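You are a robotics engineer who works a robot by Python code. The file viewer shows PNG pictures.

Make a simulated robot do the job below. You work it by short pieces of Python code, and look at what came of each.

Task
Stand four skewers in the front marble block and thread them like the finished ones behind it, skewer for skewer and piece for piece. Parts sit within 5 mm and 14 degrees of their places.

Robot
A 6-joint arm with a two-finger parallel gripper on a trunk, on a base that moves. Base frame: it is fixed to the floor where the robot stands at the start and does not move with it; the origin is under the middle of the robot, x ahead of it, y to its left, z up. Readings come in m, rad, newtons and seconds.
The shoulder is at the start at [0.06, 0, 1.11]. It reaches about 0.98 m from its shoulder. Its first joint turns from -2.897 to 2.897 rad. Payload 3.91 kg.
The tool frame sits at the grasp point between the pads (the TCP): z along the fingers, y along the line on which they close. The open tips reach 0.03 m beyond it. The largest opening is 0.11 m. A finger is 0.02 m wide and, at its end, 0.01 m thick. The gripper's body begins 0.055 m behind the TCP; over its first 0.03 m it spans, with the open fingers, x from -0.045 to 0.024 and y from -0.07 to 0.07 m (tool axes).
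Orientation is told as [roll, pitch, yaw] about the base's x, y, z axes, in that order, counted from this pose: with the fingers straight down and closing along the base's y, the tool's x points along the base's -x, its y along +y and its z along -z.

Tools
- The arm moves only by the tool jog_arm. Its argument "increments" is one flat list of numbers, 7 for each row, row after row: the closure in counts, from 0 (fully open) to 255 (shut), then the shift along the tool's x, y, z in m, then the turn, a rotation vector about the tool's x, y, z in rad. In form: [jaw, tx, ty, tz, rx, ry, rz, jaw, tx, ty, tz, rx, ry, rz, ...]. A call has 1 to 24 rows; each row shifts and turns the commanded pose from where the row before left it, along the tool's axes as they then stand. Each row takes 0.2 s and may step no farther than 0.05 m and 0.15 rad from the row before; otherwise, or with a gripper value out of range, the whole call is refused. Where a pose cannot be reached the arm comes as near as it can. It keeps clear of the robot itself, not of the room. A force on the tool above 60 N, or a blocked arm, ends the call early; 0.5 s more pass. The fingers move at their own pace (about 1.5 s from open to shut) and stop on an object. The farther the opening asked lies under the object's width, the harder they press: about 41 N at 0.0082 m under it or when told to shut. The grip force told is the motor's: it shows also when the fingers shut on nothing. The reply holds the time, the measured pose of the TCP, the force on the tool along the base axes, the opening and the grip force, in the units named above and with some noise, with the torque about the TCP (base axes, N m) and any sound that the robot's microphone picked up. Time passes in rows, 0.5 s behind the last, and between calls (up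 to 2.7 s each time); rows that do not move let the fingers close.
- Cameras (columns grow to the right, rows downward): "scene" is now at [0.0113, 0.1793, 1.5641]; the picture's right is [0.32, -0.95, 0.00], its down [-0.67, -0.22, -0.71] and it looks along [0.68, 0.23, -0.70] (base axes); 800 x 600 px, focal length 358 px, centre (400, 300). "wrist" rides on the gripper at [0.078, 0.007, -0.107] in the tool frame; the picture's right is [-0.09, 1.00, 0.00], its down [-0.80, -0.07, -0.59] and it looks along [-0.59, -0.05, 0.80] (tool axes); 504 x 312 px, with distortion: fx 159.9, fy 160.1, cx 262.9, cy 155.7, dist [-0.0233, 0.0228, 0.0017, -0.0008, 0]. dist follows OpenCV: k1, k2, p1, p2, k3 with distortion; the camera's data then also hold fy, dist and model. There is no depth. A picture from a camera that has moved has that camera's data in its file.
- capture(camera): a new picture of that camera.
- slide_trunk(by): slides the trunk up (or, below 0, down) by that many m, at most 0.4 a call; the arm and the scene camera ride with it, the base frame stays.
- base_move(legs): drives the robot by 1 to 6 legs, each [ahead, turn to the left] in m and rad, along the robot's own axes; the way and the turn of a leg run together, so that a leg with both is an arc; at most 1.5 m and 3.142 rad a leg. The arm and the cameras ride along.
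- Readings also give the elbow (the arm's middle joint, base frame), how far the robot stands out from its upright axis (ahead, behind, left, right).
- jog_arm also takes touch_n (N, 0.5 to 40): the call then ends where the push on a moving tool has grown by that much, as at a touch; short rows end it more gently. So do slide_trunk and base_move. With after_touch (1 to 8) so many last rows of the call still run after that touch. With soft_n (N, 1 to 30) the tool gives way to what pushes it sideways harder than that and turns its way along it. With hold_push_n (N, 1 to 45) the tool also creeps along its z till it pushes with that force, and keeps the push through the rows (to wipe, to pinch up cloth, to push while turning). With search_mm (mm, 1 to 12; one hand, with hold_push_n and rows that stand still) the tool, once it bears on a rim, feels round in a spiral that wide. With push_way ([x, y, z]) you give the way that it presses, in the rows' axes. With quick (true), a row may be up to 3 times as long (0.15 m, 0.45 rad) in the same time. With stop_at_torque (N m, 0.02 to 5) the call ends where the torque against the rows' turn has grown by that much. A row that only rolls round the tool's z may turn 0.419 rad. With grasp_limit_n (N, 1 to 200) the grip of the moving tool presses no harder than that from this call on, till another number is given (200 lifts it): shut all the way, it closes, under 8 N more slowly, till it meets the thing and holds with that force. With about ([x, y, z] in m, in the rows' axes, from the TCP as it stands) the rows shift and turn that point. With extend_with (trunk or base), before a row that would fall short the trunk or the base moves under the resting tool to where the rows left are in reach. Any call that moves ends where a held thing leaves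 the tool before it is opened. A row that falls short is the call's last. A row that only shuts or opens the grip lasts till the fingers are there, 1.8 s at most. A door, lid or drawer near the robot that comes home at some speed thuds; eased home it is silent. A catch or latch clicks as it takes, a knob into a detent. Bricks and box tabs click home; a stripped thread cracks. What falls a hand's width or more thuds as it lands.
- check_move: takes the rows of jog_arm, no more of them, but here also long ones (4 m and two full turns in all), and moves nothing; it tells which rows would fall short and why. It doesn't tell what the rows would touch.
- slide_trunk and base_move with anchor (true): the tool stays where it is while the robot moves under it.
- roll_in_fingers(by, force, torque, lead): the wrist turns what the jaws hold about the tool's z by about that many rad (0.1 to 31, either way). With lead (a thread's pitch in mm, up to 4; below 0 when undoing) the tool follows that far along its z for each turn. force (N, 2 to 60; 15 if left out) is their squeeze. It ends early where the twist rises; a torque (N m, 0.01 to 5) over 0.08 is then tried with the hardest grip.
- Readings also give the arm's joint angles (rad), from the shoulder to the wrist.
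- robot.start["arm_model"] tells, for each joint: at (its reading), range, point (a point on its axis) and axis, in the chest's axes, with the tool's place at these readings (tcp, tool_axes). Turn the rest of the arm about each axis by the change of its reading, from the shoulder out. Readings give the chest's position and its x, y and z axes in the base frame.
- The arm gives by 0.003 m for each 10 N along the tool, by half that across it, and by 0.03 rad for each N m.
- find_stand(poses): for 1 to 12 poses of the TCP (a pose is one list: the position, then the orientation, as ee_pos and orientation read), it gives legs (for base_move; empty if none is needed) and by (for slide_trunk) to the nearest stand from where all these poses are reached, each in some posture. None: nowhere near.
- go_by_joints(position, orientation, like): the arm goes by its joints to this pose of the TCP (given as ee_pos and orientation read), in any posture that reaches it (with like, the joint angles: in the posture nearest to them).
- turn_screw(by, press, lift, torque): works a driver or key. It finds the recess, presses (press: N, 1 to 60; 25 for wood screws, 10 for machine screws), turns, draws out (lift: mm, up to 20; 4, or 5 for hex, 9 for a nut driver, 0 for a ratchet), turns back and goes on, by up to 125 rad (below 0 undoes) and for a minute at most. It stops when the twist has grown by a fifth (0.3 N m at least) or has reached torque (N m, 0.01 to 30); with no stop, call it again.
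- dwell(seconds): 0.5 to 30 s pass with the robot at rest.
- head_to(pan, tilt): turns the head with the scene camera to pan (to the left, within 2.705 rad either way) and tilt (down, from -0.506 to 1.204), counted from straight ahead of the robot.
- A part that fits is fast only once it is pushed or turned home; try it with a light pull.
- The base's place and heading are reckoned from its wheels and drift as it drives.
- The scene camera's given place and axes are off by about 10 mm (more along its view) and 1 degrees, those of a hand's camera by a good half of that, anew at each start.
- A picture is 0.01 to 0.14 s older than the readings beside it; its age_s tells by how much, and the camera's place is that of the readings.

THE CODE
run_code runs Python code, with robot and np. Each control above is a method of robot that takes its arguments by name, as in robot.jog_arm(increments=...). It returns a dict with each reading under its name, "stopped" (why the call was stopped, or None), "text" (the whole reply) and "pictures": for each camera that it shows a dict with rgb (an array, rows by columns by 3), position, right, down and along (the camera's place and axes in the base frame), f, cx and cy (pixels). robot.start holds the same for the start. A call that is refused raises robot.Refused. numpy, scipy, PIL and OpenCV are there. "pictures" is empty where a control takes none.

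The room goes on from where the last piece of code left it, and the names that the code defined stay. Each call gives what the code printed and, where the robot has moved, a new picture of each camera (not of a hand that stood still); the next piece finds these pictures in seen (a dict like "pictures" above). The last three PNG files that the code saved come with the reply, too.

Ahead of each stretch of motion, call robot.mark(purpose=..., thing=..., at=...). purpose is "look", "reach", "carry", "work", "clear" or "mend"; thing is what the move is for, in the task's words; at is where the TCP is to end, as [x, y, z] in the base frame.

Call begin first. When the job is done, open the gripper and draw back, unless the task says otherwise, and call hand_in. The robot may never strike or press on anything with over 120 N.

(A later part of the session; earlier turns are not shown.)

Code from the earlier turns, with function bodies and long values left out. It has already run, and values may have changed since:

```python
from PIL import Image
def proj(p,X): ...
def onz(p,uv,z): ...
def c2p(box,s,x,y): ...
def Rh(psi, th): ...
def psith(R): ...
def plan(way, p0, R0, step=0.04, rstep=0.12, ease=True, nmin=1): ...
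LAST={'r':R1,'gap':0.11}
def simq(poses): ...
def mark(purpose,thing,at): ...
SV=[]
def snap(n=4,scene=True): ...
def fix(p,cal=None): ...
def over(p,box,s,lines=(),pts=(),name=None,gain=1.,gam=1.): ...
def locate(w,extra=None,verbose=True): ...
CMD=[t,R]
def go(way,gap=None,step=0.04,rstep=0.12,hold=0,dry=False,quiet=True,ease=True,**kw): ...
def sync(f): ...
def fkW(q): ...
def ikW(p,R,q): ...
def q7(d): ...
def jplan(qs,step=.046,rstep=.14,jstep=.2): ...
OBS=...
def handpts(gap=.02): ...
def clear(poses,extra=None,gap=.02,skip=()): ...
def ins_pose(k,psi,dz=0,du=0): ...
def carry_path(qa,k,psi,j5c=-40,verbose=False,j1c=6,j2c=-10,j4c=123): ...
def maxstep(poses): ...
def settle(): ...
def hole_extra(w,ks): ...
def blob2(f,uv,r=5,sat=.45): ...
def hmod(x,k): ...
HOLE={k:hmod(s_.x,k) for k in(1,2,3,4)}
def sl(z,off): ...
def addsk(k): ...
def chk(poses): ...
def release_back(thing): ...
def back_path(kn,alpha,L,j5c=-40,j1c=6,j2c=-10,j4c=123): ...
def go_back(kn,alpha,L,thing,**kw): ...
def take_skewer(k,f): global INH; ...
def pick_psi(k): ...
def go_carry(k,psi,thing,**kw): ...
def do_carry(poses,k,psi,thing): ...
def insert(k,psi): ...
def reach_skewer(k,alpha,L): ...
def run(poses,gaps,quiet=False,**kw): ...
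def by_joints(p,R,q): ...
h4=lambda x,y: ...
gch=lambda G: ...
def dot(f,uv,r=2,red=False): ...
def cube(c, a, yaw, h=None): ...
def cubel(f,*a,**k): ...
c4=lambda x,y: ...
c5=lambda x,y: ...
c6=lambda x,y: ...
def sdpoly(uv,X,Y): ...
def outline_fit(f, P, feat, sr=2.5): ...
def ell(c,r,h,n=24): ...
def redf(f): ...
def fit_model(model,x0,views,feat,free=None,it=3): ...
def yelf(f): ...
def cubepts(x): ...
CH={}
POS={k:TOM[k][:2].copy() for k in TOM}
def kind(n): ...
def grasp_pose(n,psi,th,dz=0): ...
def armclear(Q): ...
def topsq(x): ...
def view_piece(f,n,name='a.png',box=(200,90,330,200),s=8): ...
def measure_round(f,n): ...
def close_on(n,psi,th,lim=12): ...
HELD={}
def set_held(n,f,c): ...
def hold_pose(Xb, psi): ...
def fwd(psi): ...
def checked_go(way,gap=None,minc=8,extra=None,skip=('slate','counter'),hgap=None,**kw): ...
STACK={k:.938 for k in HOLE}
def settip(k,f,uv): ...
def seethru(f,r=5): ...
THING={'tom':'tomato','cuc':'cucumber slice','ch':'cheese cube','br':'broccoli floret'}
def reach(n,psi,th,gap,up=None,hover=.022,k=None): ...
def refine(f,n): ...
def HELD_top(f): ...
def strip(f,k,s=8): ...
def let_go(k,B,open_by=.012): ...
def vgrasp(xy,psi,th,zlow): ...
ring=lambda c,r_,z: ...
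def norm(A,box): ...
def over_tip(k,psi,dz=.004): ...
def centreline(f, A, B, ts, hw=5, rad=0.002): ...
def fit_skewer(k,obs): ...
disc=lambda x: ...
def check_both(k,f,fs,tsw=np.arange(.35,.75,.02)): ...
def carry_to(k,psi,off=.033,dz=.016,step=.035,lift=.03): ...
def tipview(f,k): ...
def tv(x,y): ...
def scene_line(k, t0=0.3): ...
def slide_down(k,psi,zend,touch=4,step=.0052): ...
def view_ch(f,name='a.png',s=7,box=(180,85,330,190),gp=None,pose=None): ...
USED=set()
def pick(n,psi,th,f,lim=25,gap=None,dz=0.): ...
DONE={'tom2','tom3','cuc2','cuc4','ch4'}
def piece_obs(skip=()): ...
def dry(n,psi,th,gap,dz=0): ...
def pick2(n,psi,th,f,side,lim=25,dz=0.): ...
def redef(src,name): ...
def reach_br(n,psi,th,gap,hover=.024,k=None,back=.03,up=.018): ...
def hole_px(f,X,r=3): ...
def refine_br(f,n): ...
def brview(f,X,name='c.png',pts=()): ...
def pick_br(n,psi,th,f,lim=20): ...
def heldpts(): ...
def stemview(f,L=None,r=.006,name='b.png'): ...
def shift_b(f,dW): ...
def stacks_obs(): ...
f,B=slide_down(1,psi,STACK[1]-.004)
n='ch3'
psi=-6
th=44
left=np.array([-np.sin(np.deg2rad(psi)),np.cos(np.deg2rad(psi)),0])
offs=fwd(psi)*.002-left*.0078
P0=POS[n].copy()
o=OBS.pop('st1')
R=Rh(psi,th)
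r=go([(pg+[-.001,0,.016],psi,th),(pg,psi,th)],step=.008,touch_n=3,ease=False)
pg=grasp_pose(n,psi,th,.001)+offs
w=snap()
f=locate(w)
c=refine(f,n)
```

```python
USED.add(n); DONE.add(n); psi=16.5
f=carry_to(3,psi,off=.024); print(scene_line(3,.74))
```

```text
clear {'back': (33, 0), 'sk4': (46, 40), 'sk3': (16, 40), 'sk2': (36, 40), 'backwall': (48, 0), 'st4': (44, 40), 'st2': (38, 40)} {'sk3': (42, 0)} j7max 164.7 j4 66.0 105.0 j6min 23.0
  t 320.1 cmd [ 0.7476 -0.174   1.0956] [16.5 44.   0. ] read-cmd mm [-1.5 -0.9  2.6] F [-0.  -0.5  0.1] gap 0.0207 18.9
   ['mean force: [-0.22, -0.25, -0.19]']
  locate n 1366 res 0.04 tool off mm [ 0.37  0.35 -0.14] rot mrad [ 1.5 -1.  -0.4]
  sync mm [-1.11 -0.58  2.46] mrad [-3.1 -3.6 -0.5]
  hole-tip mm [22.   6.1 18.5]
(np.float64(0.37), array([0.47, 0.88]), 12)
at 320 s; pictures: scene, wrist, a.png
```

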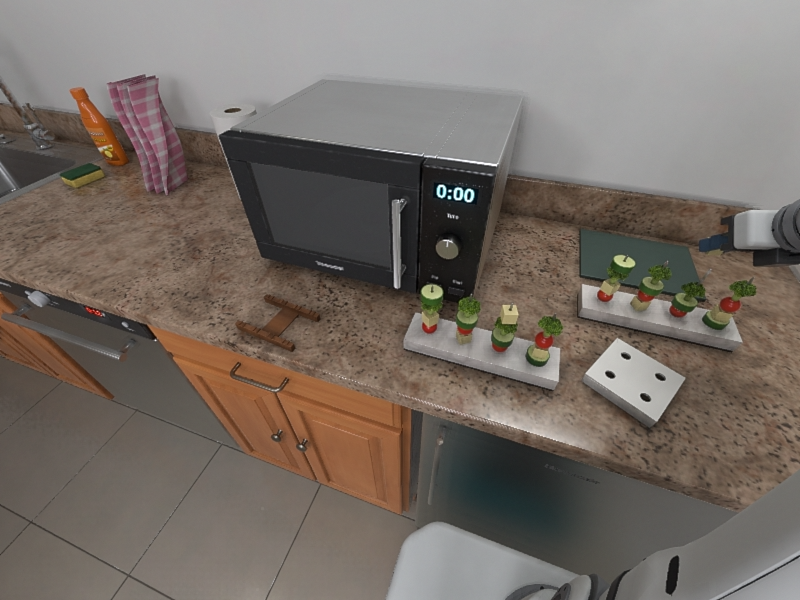

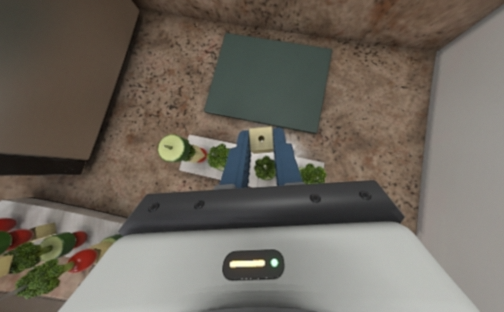

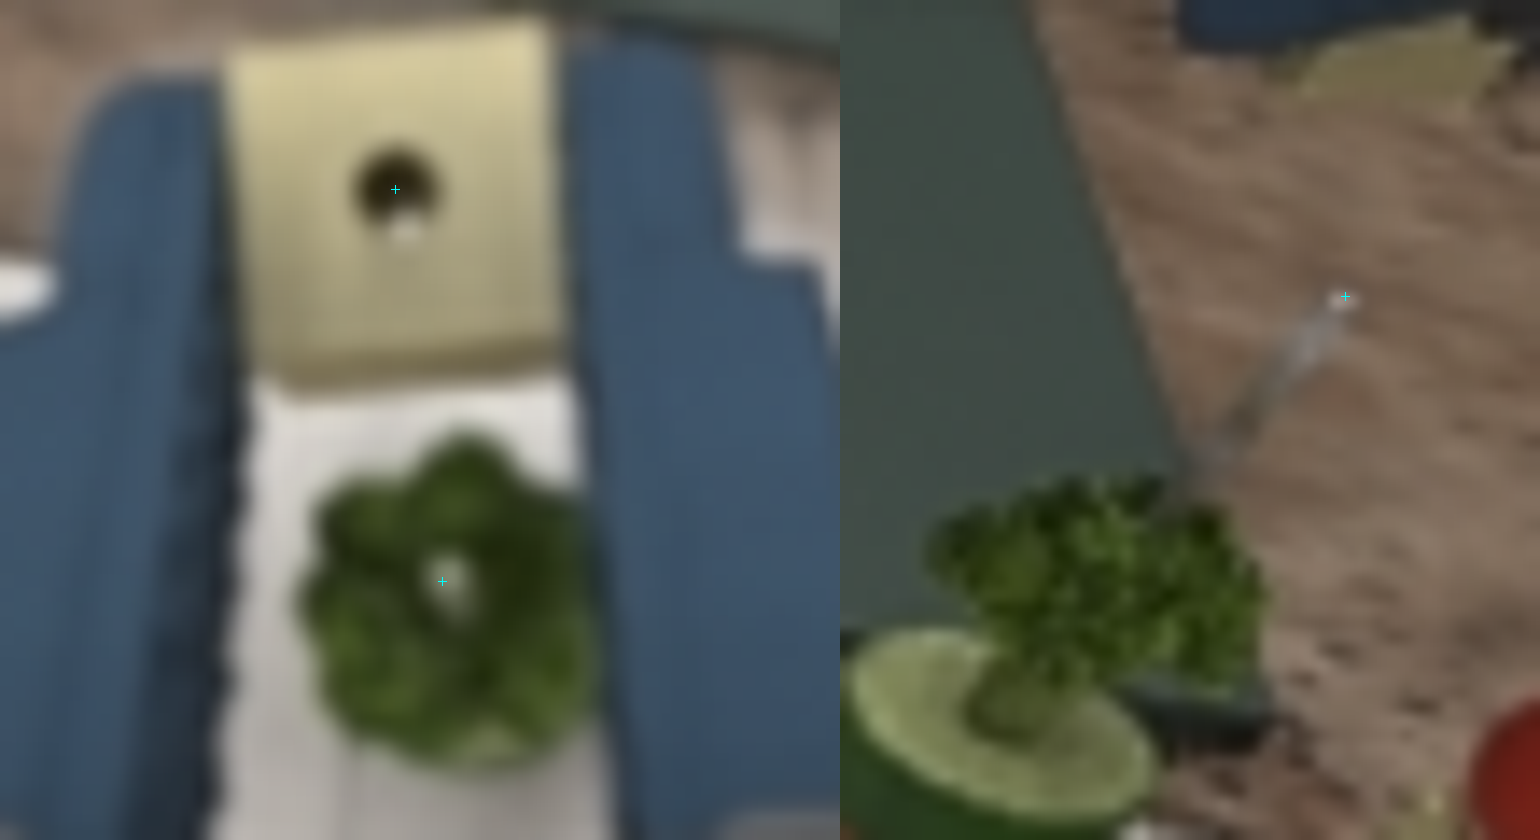

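```python
settip(3,f,tv(445,578)); s=scene_line(3,.74); print(s)
assert abs(s[0])<1
f=over_tip(3,psi); print(scene_line(3,.74))
```

```text
tip 3 [ 0.7414 -0.1761  1.048 ] change [ 0.3 -0.1  0. ] lean [ 0.2 -1.5]
(np.float64(0.35), array([0.47, 0.88]), 12)
  t 321.0 cmd [ 0.7249 -0.181   1.0836] [16.5 44.   0. ] read-cmd mm [ 0.4  1.6 -0.8] F [0.2 0.5 0.1] gap 0.0207 19.2
   ['mean force: [-0.15, 0.5, -0.1]']
  locate n 1416 res 0.05 tool off mm [-0.85 -0.91 -0.35] rot mrad [-0.2 -0.2  1.9]
  sync mm [-0.42  0.68 -1.18] mrad [ 3.8  5.9 -1.2]
  hole-tip mm [-0.6  0.8  2.7]
(np.float64(0.14), array([0.47, 0.88]), 12)
at 321 s; pictures: scene, wrist, a.png
```

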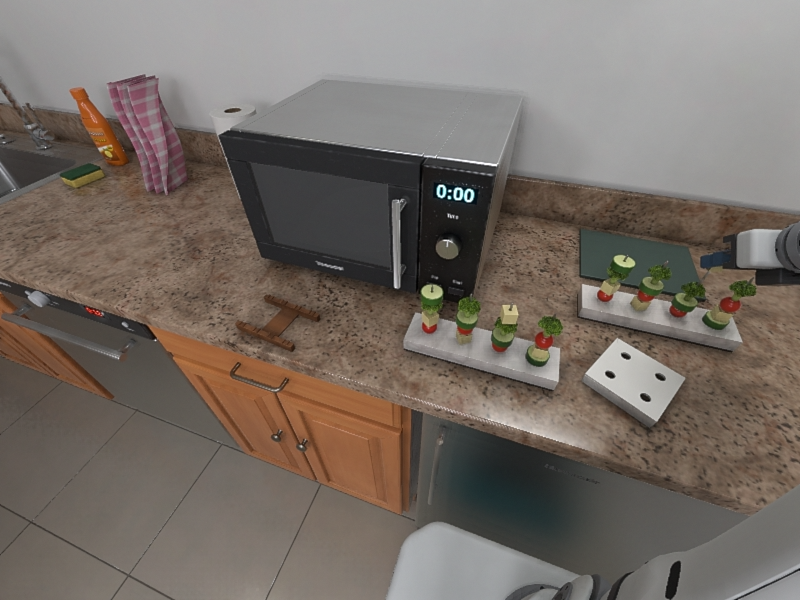

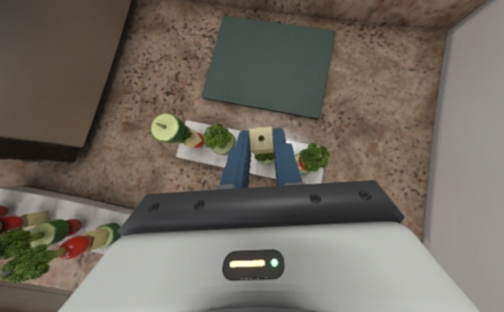

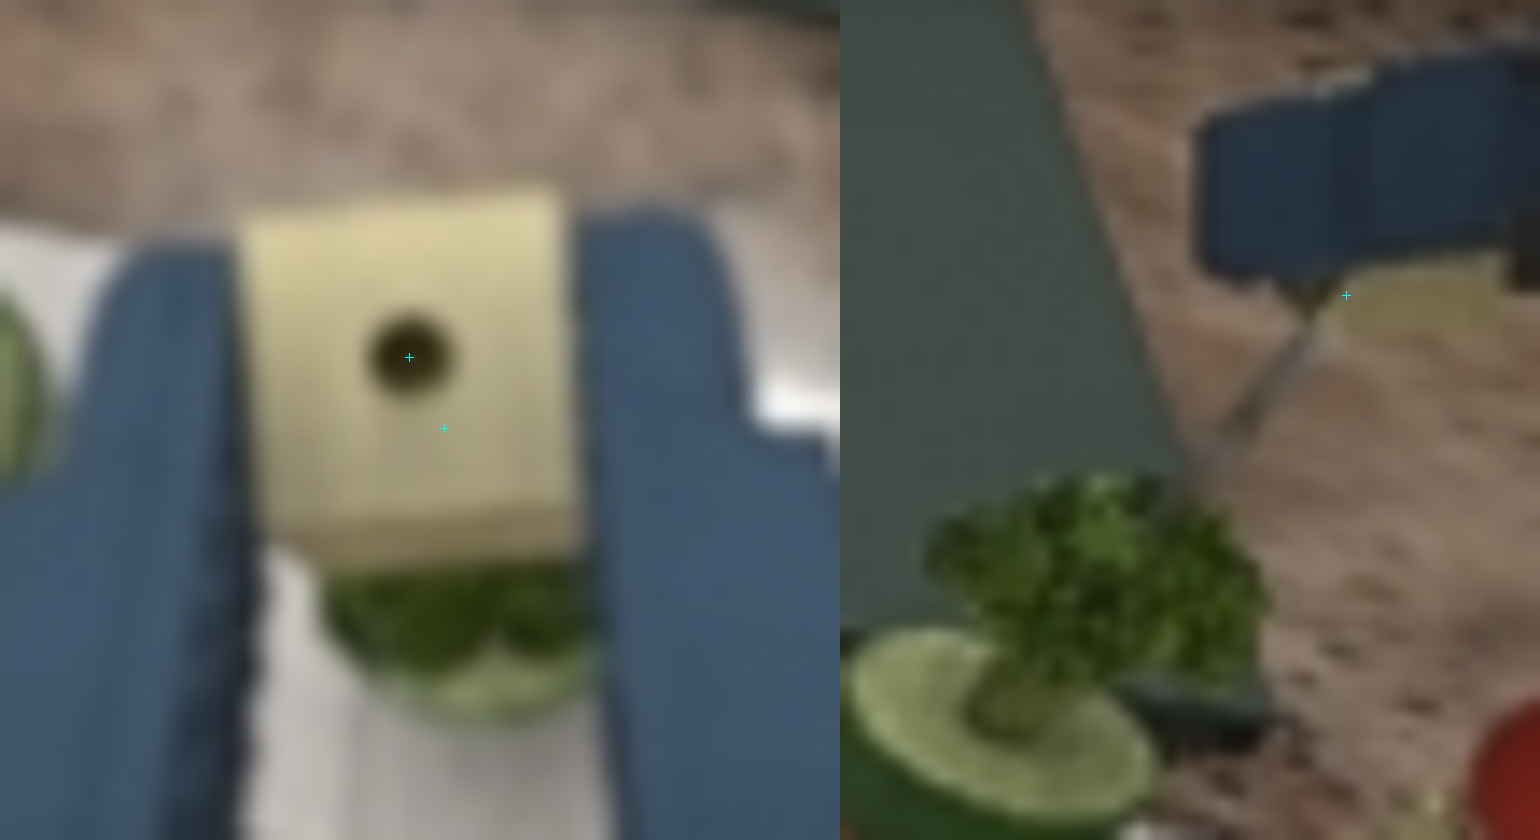

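```python
OBS.pop('st3')
f,B=slide_down(3,psi,STACK[3]-.004)
```

```text
clear {'sk4': (20, 4), 'sk2': (31, 7), 'st4': (7, 7), 'st2': (20, 7)} j7 104.1
  STOP stopped in row 10: the force on the tool changed by as much as was ask
  t 323.8 cmd [ 0.7244 -0.1793  1.0441] [16.5 44.2  0.2] read-cmd mm [0. 0. 0.] F [-0.8 -0.2  0.6] gap 0.0207 19.3
  locate n 1285 res 0.05 tool off mm [-0.06 -0.73  0.2 ] rot mrad [ 0.  -0.2 -1. ]
  sync mm [-0.06 -0.73  0.2 ] mrad [ 0.  -0.2 -1. ]
  piece bottom [ 0.741  -0.1752  1.0128] vs stack 1.0125
at 324 s; pictures: scene, wrist, a.png
```

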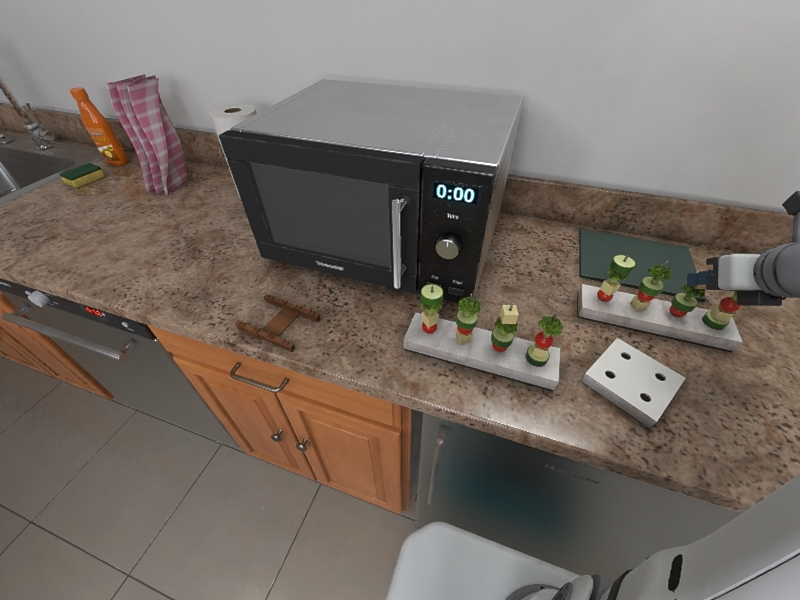

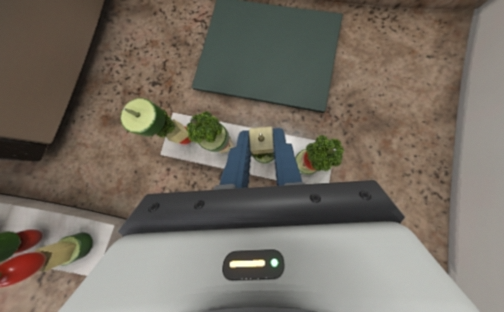

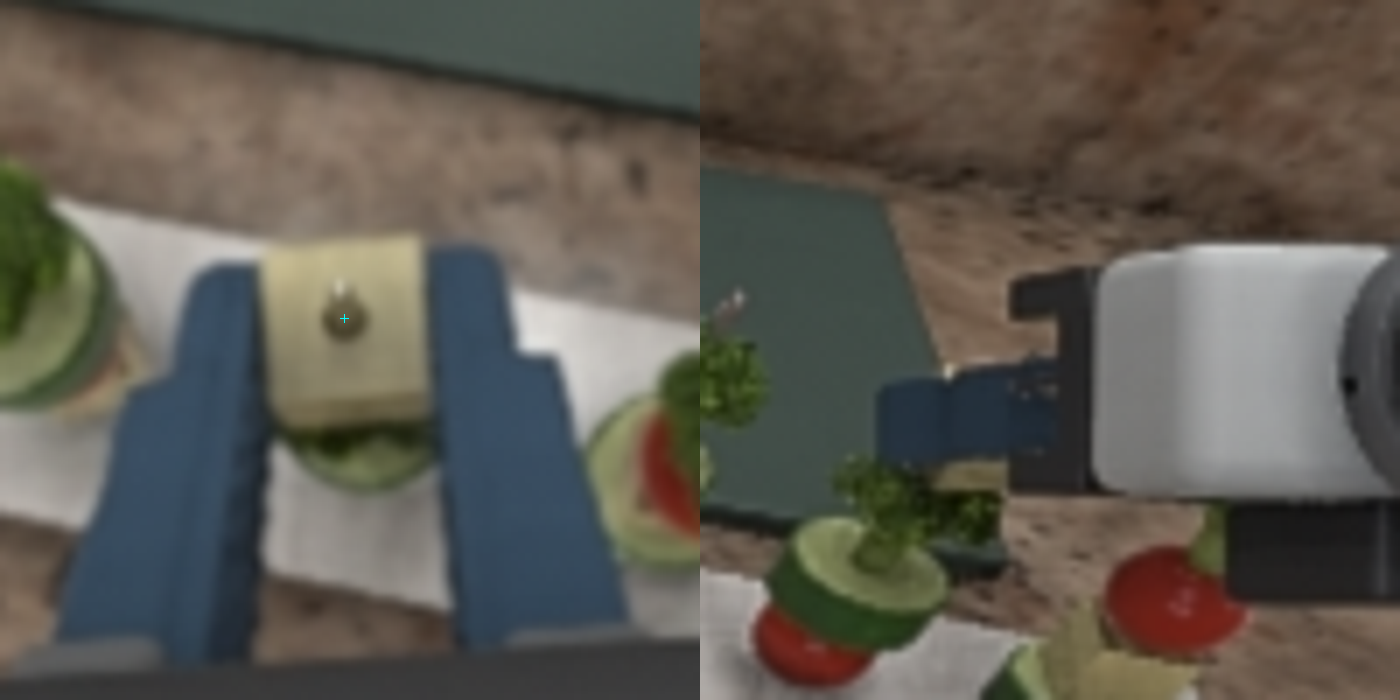

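```python
g=.031
p=CMD[0].copy(); end=np.array([.64,-.20,1.16])
mark('clear',THING['ch'],end); run([tuple(CMD)],[g],True); STACK[3]=1.0348
way=[(p-fwd(psi)*.008+[0,0,.04],psi,44),(p-fwd(psi)*.04+[0,0,.085],psi,41),(end,psi,38)]
poses=plan(way,*CMD,.035,.12); fine=plan(way,*CMD,.005,.03,False); Q=simq(fine)
print(clear(fine,gap=g,skip=('counter','slate','blk')),armclear([q7(q[:6]) for q in Q[::3]]),Q[:,5].max(),Q[:,4].min(),chk(poses))
gaps=[g if (x[0]+x[1]@[-.01,0,.03])[2]<1.075 else .08 for x in poses]
r=run(poses+[poses[-1]]*3,gaps+[.08]*3,True)
w=snap(12); f=locate(w); fs=fix(SV[-1])
Image.fromarray(over(fs,(570,240,770,360),7)).save('a.png'); Image.fromarray(over(fs,(395,275,595,395),7)).save('b.png')
```

```text
t 324.3 cmd [ 0.7243 -0.18    1.0443] [16.4 44.2  0.2] read-cmd mm [ 0.1  0.8 -0.4] F [ 0.2 -0.8 -0.2] gap 0.0306 0.1
   ['mean force: [-0.07, -0.26, 0.34]']
{'sk4': (15, 0), 'sk3': (6, 1), 'sk2': (28, 0), 'st4': (8, 0), 'st2': (16, 0)} {} 115.9020992398083 35.26323160652314 every row is in reach
  t 326.3 cmd [ 0.64 -0.2   1.16] [16.5 38.   0. ] read-cmd mm [-0.2  1.7 -0.1] F [-0.5  0.5 -0.5] gap 0.0793 0.0
   ['mean force: [-0.03, -0.11, -0.22]']
  locate n 1692 res 0.06 tool off mm [-0.14 -2.65  1.07] rot mrad [-1.5 -2.5  2.2]
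at 326 s; pictures: scene, wrist, a.png, b.png
```

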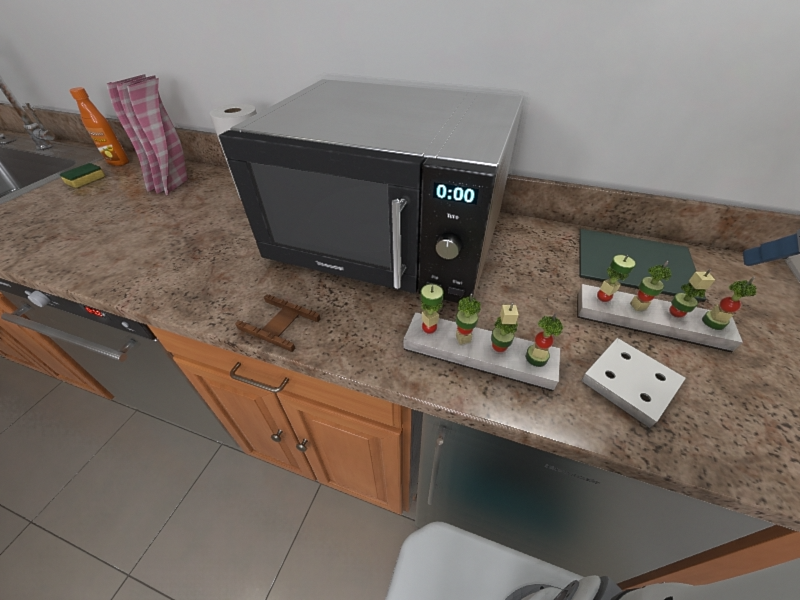

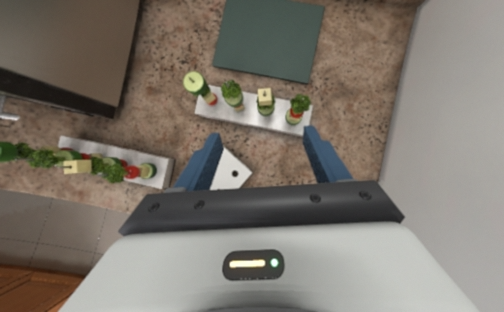

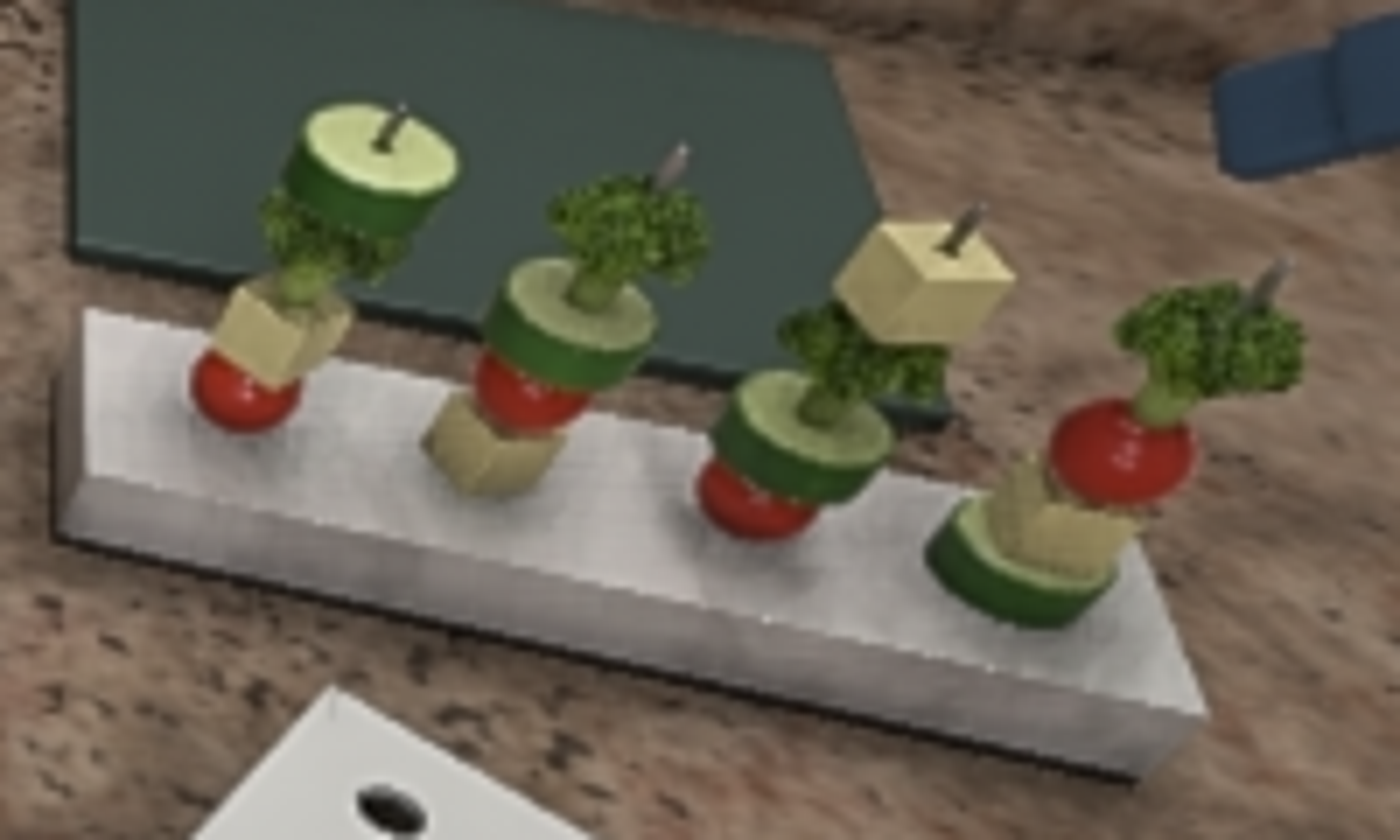

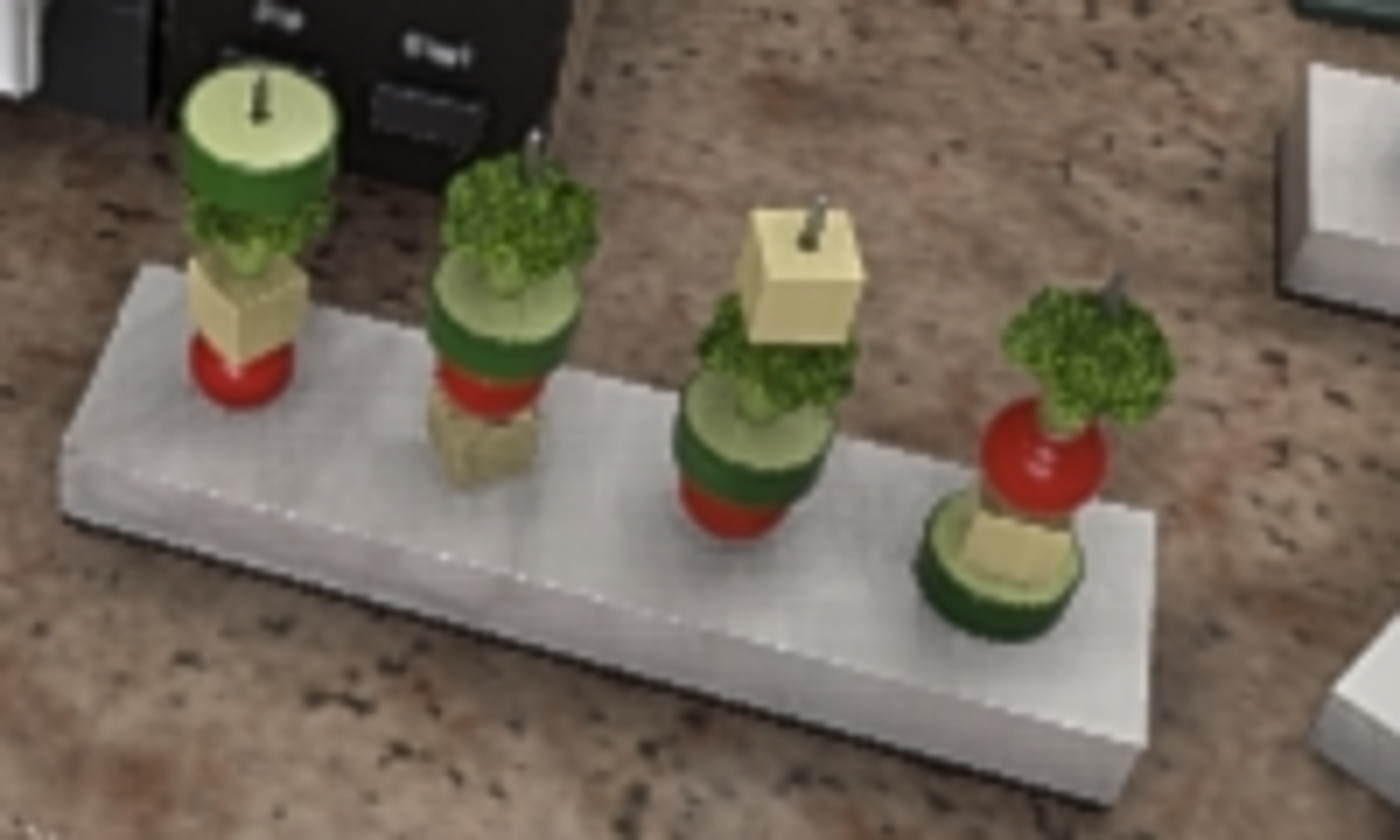

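```python
box=(570,240,770,360)
for k,(x,y) in {1:(404,104),2:(686,143),3:(983,202),4:(1290,259)}.items():
    X=onz(fs,c2p(box,7,x,y),1.048); print(k,X.round(4),((X-HOLE[k])*1000)[:2].round(1))
seq={1:['tom','ch','br','cuc'],2:['ch','tom','cuc','br'],3:['tom','cuc','br','ch'],4:['cuc','ch','tom','br']}
Hh={'tom':.0243,'ch':.022,'cuc':.016,'br':.034}; yaw={1:50,2:35,3:17.5,4:0}
pts=[]
for k in seq:
    z=.938
    for s in seq[k]:
        if s=='ch':
            a=np.deg2rad(yaw[k]+45+np.arange(4)*90); pts+=[[HOLE[k][0]+.01485*np.cos(t),HOLE[k][1]+.01485*np.sin(t),zz] for t in a for zz in (z,z+.022)]
        if s=='cuc':
            pts+=[[HOLE[k][0]+.0178*np.cos(t),HOLE[k][1]+.0178*np.sin(t),z+.016] for t in np.linspace(0,6.28,16)]
        z+=Hh[s]
    pts.append([*HOLE[k][:2],1.048])
pts=np.array(pts)
Image.fromarray(over(fs,box,7,[],list(proj(fs,pts)))).save('a.png')
Image.fromarray(over(f,(175,60,325,140),10,[],list(proj(f,pts)))).save('b.png')
```

```text
1 [ 0.7378 -0.0507  1.048 ] [-2.2 -0.4]
2 [ 0.7435 -0.1133  1.048 ] [ 2.8 -0.9]
3 [ 0.7416 -0.1752  1.048 ] [ 0.4 -0.6]
4 [ 0.7414 -0.2361  1.048 ] [-0.4  0.6]
at 326 s; pictures: a.png, b.png
```

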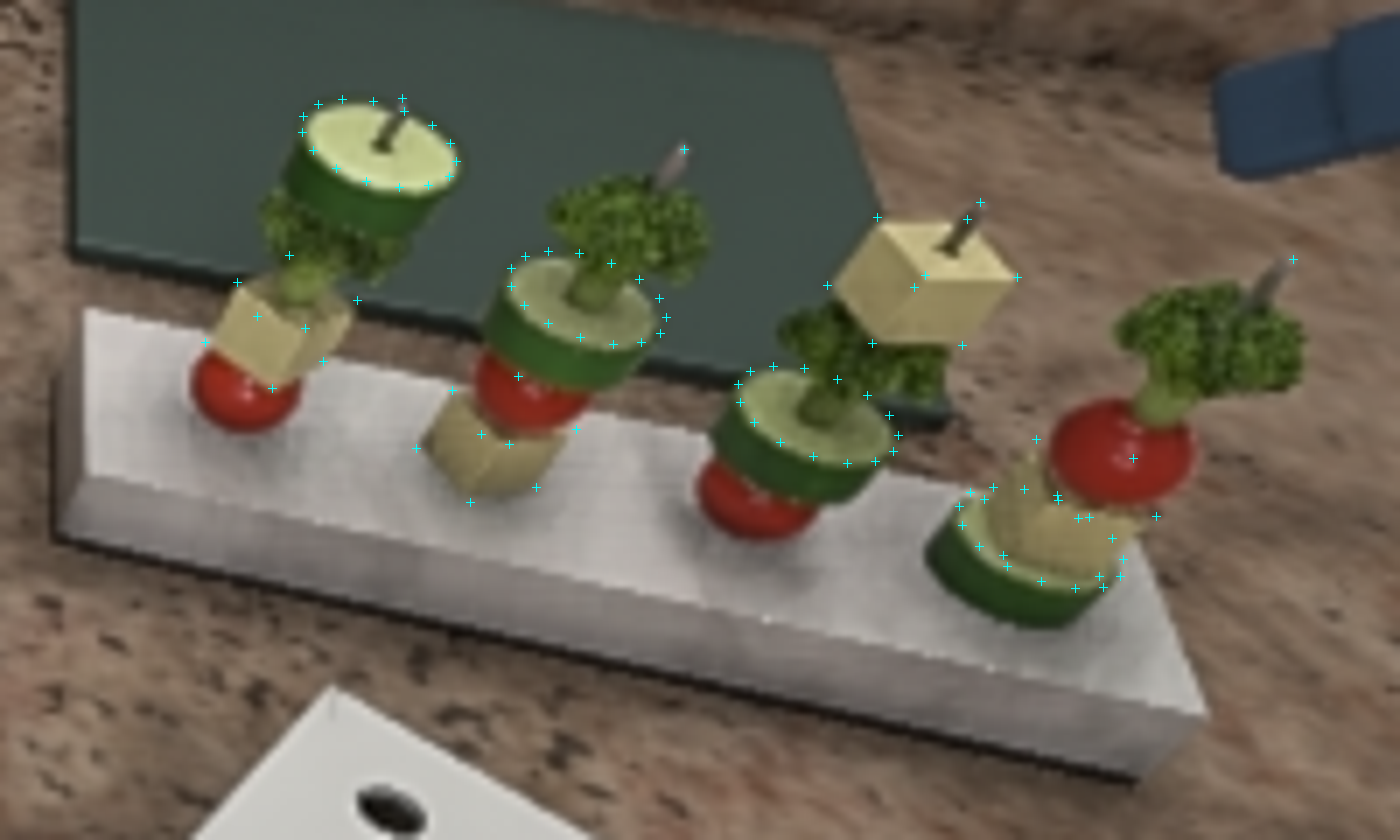

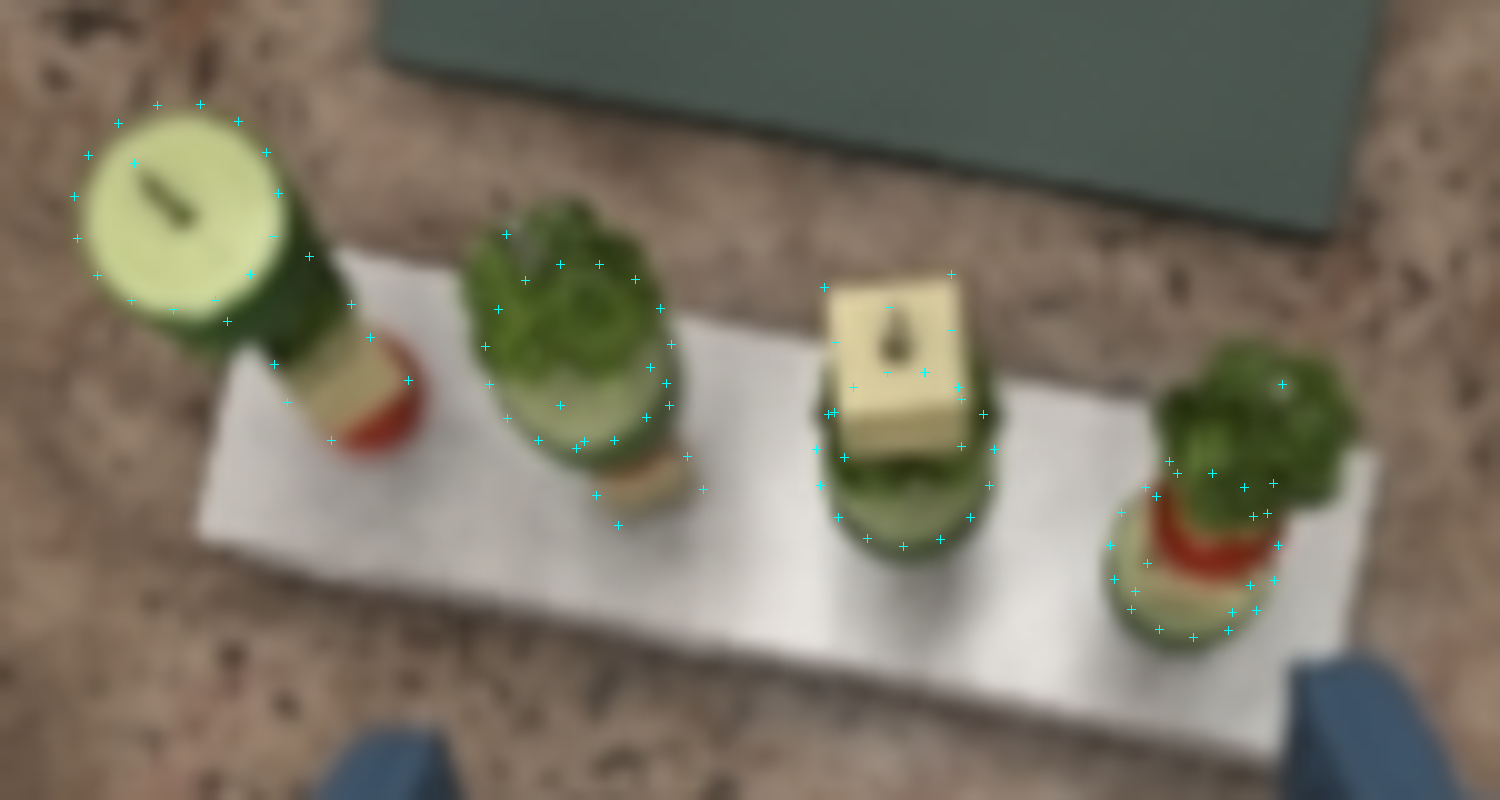

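Request:
hand_in()

```text
Handed in.
```

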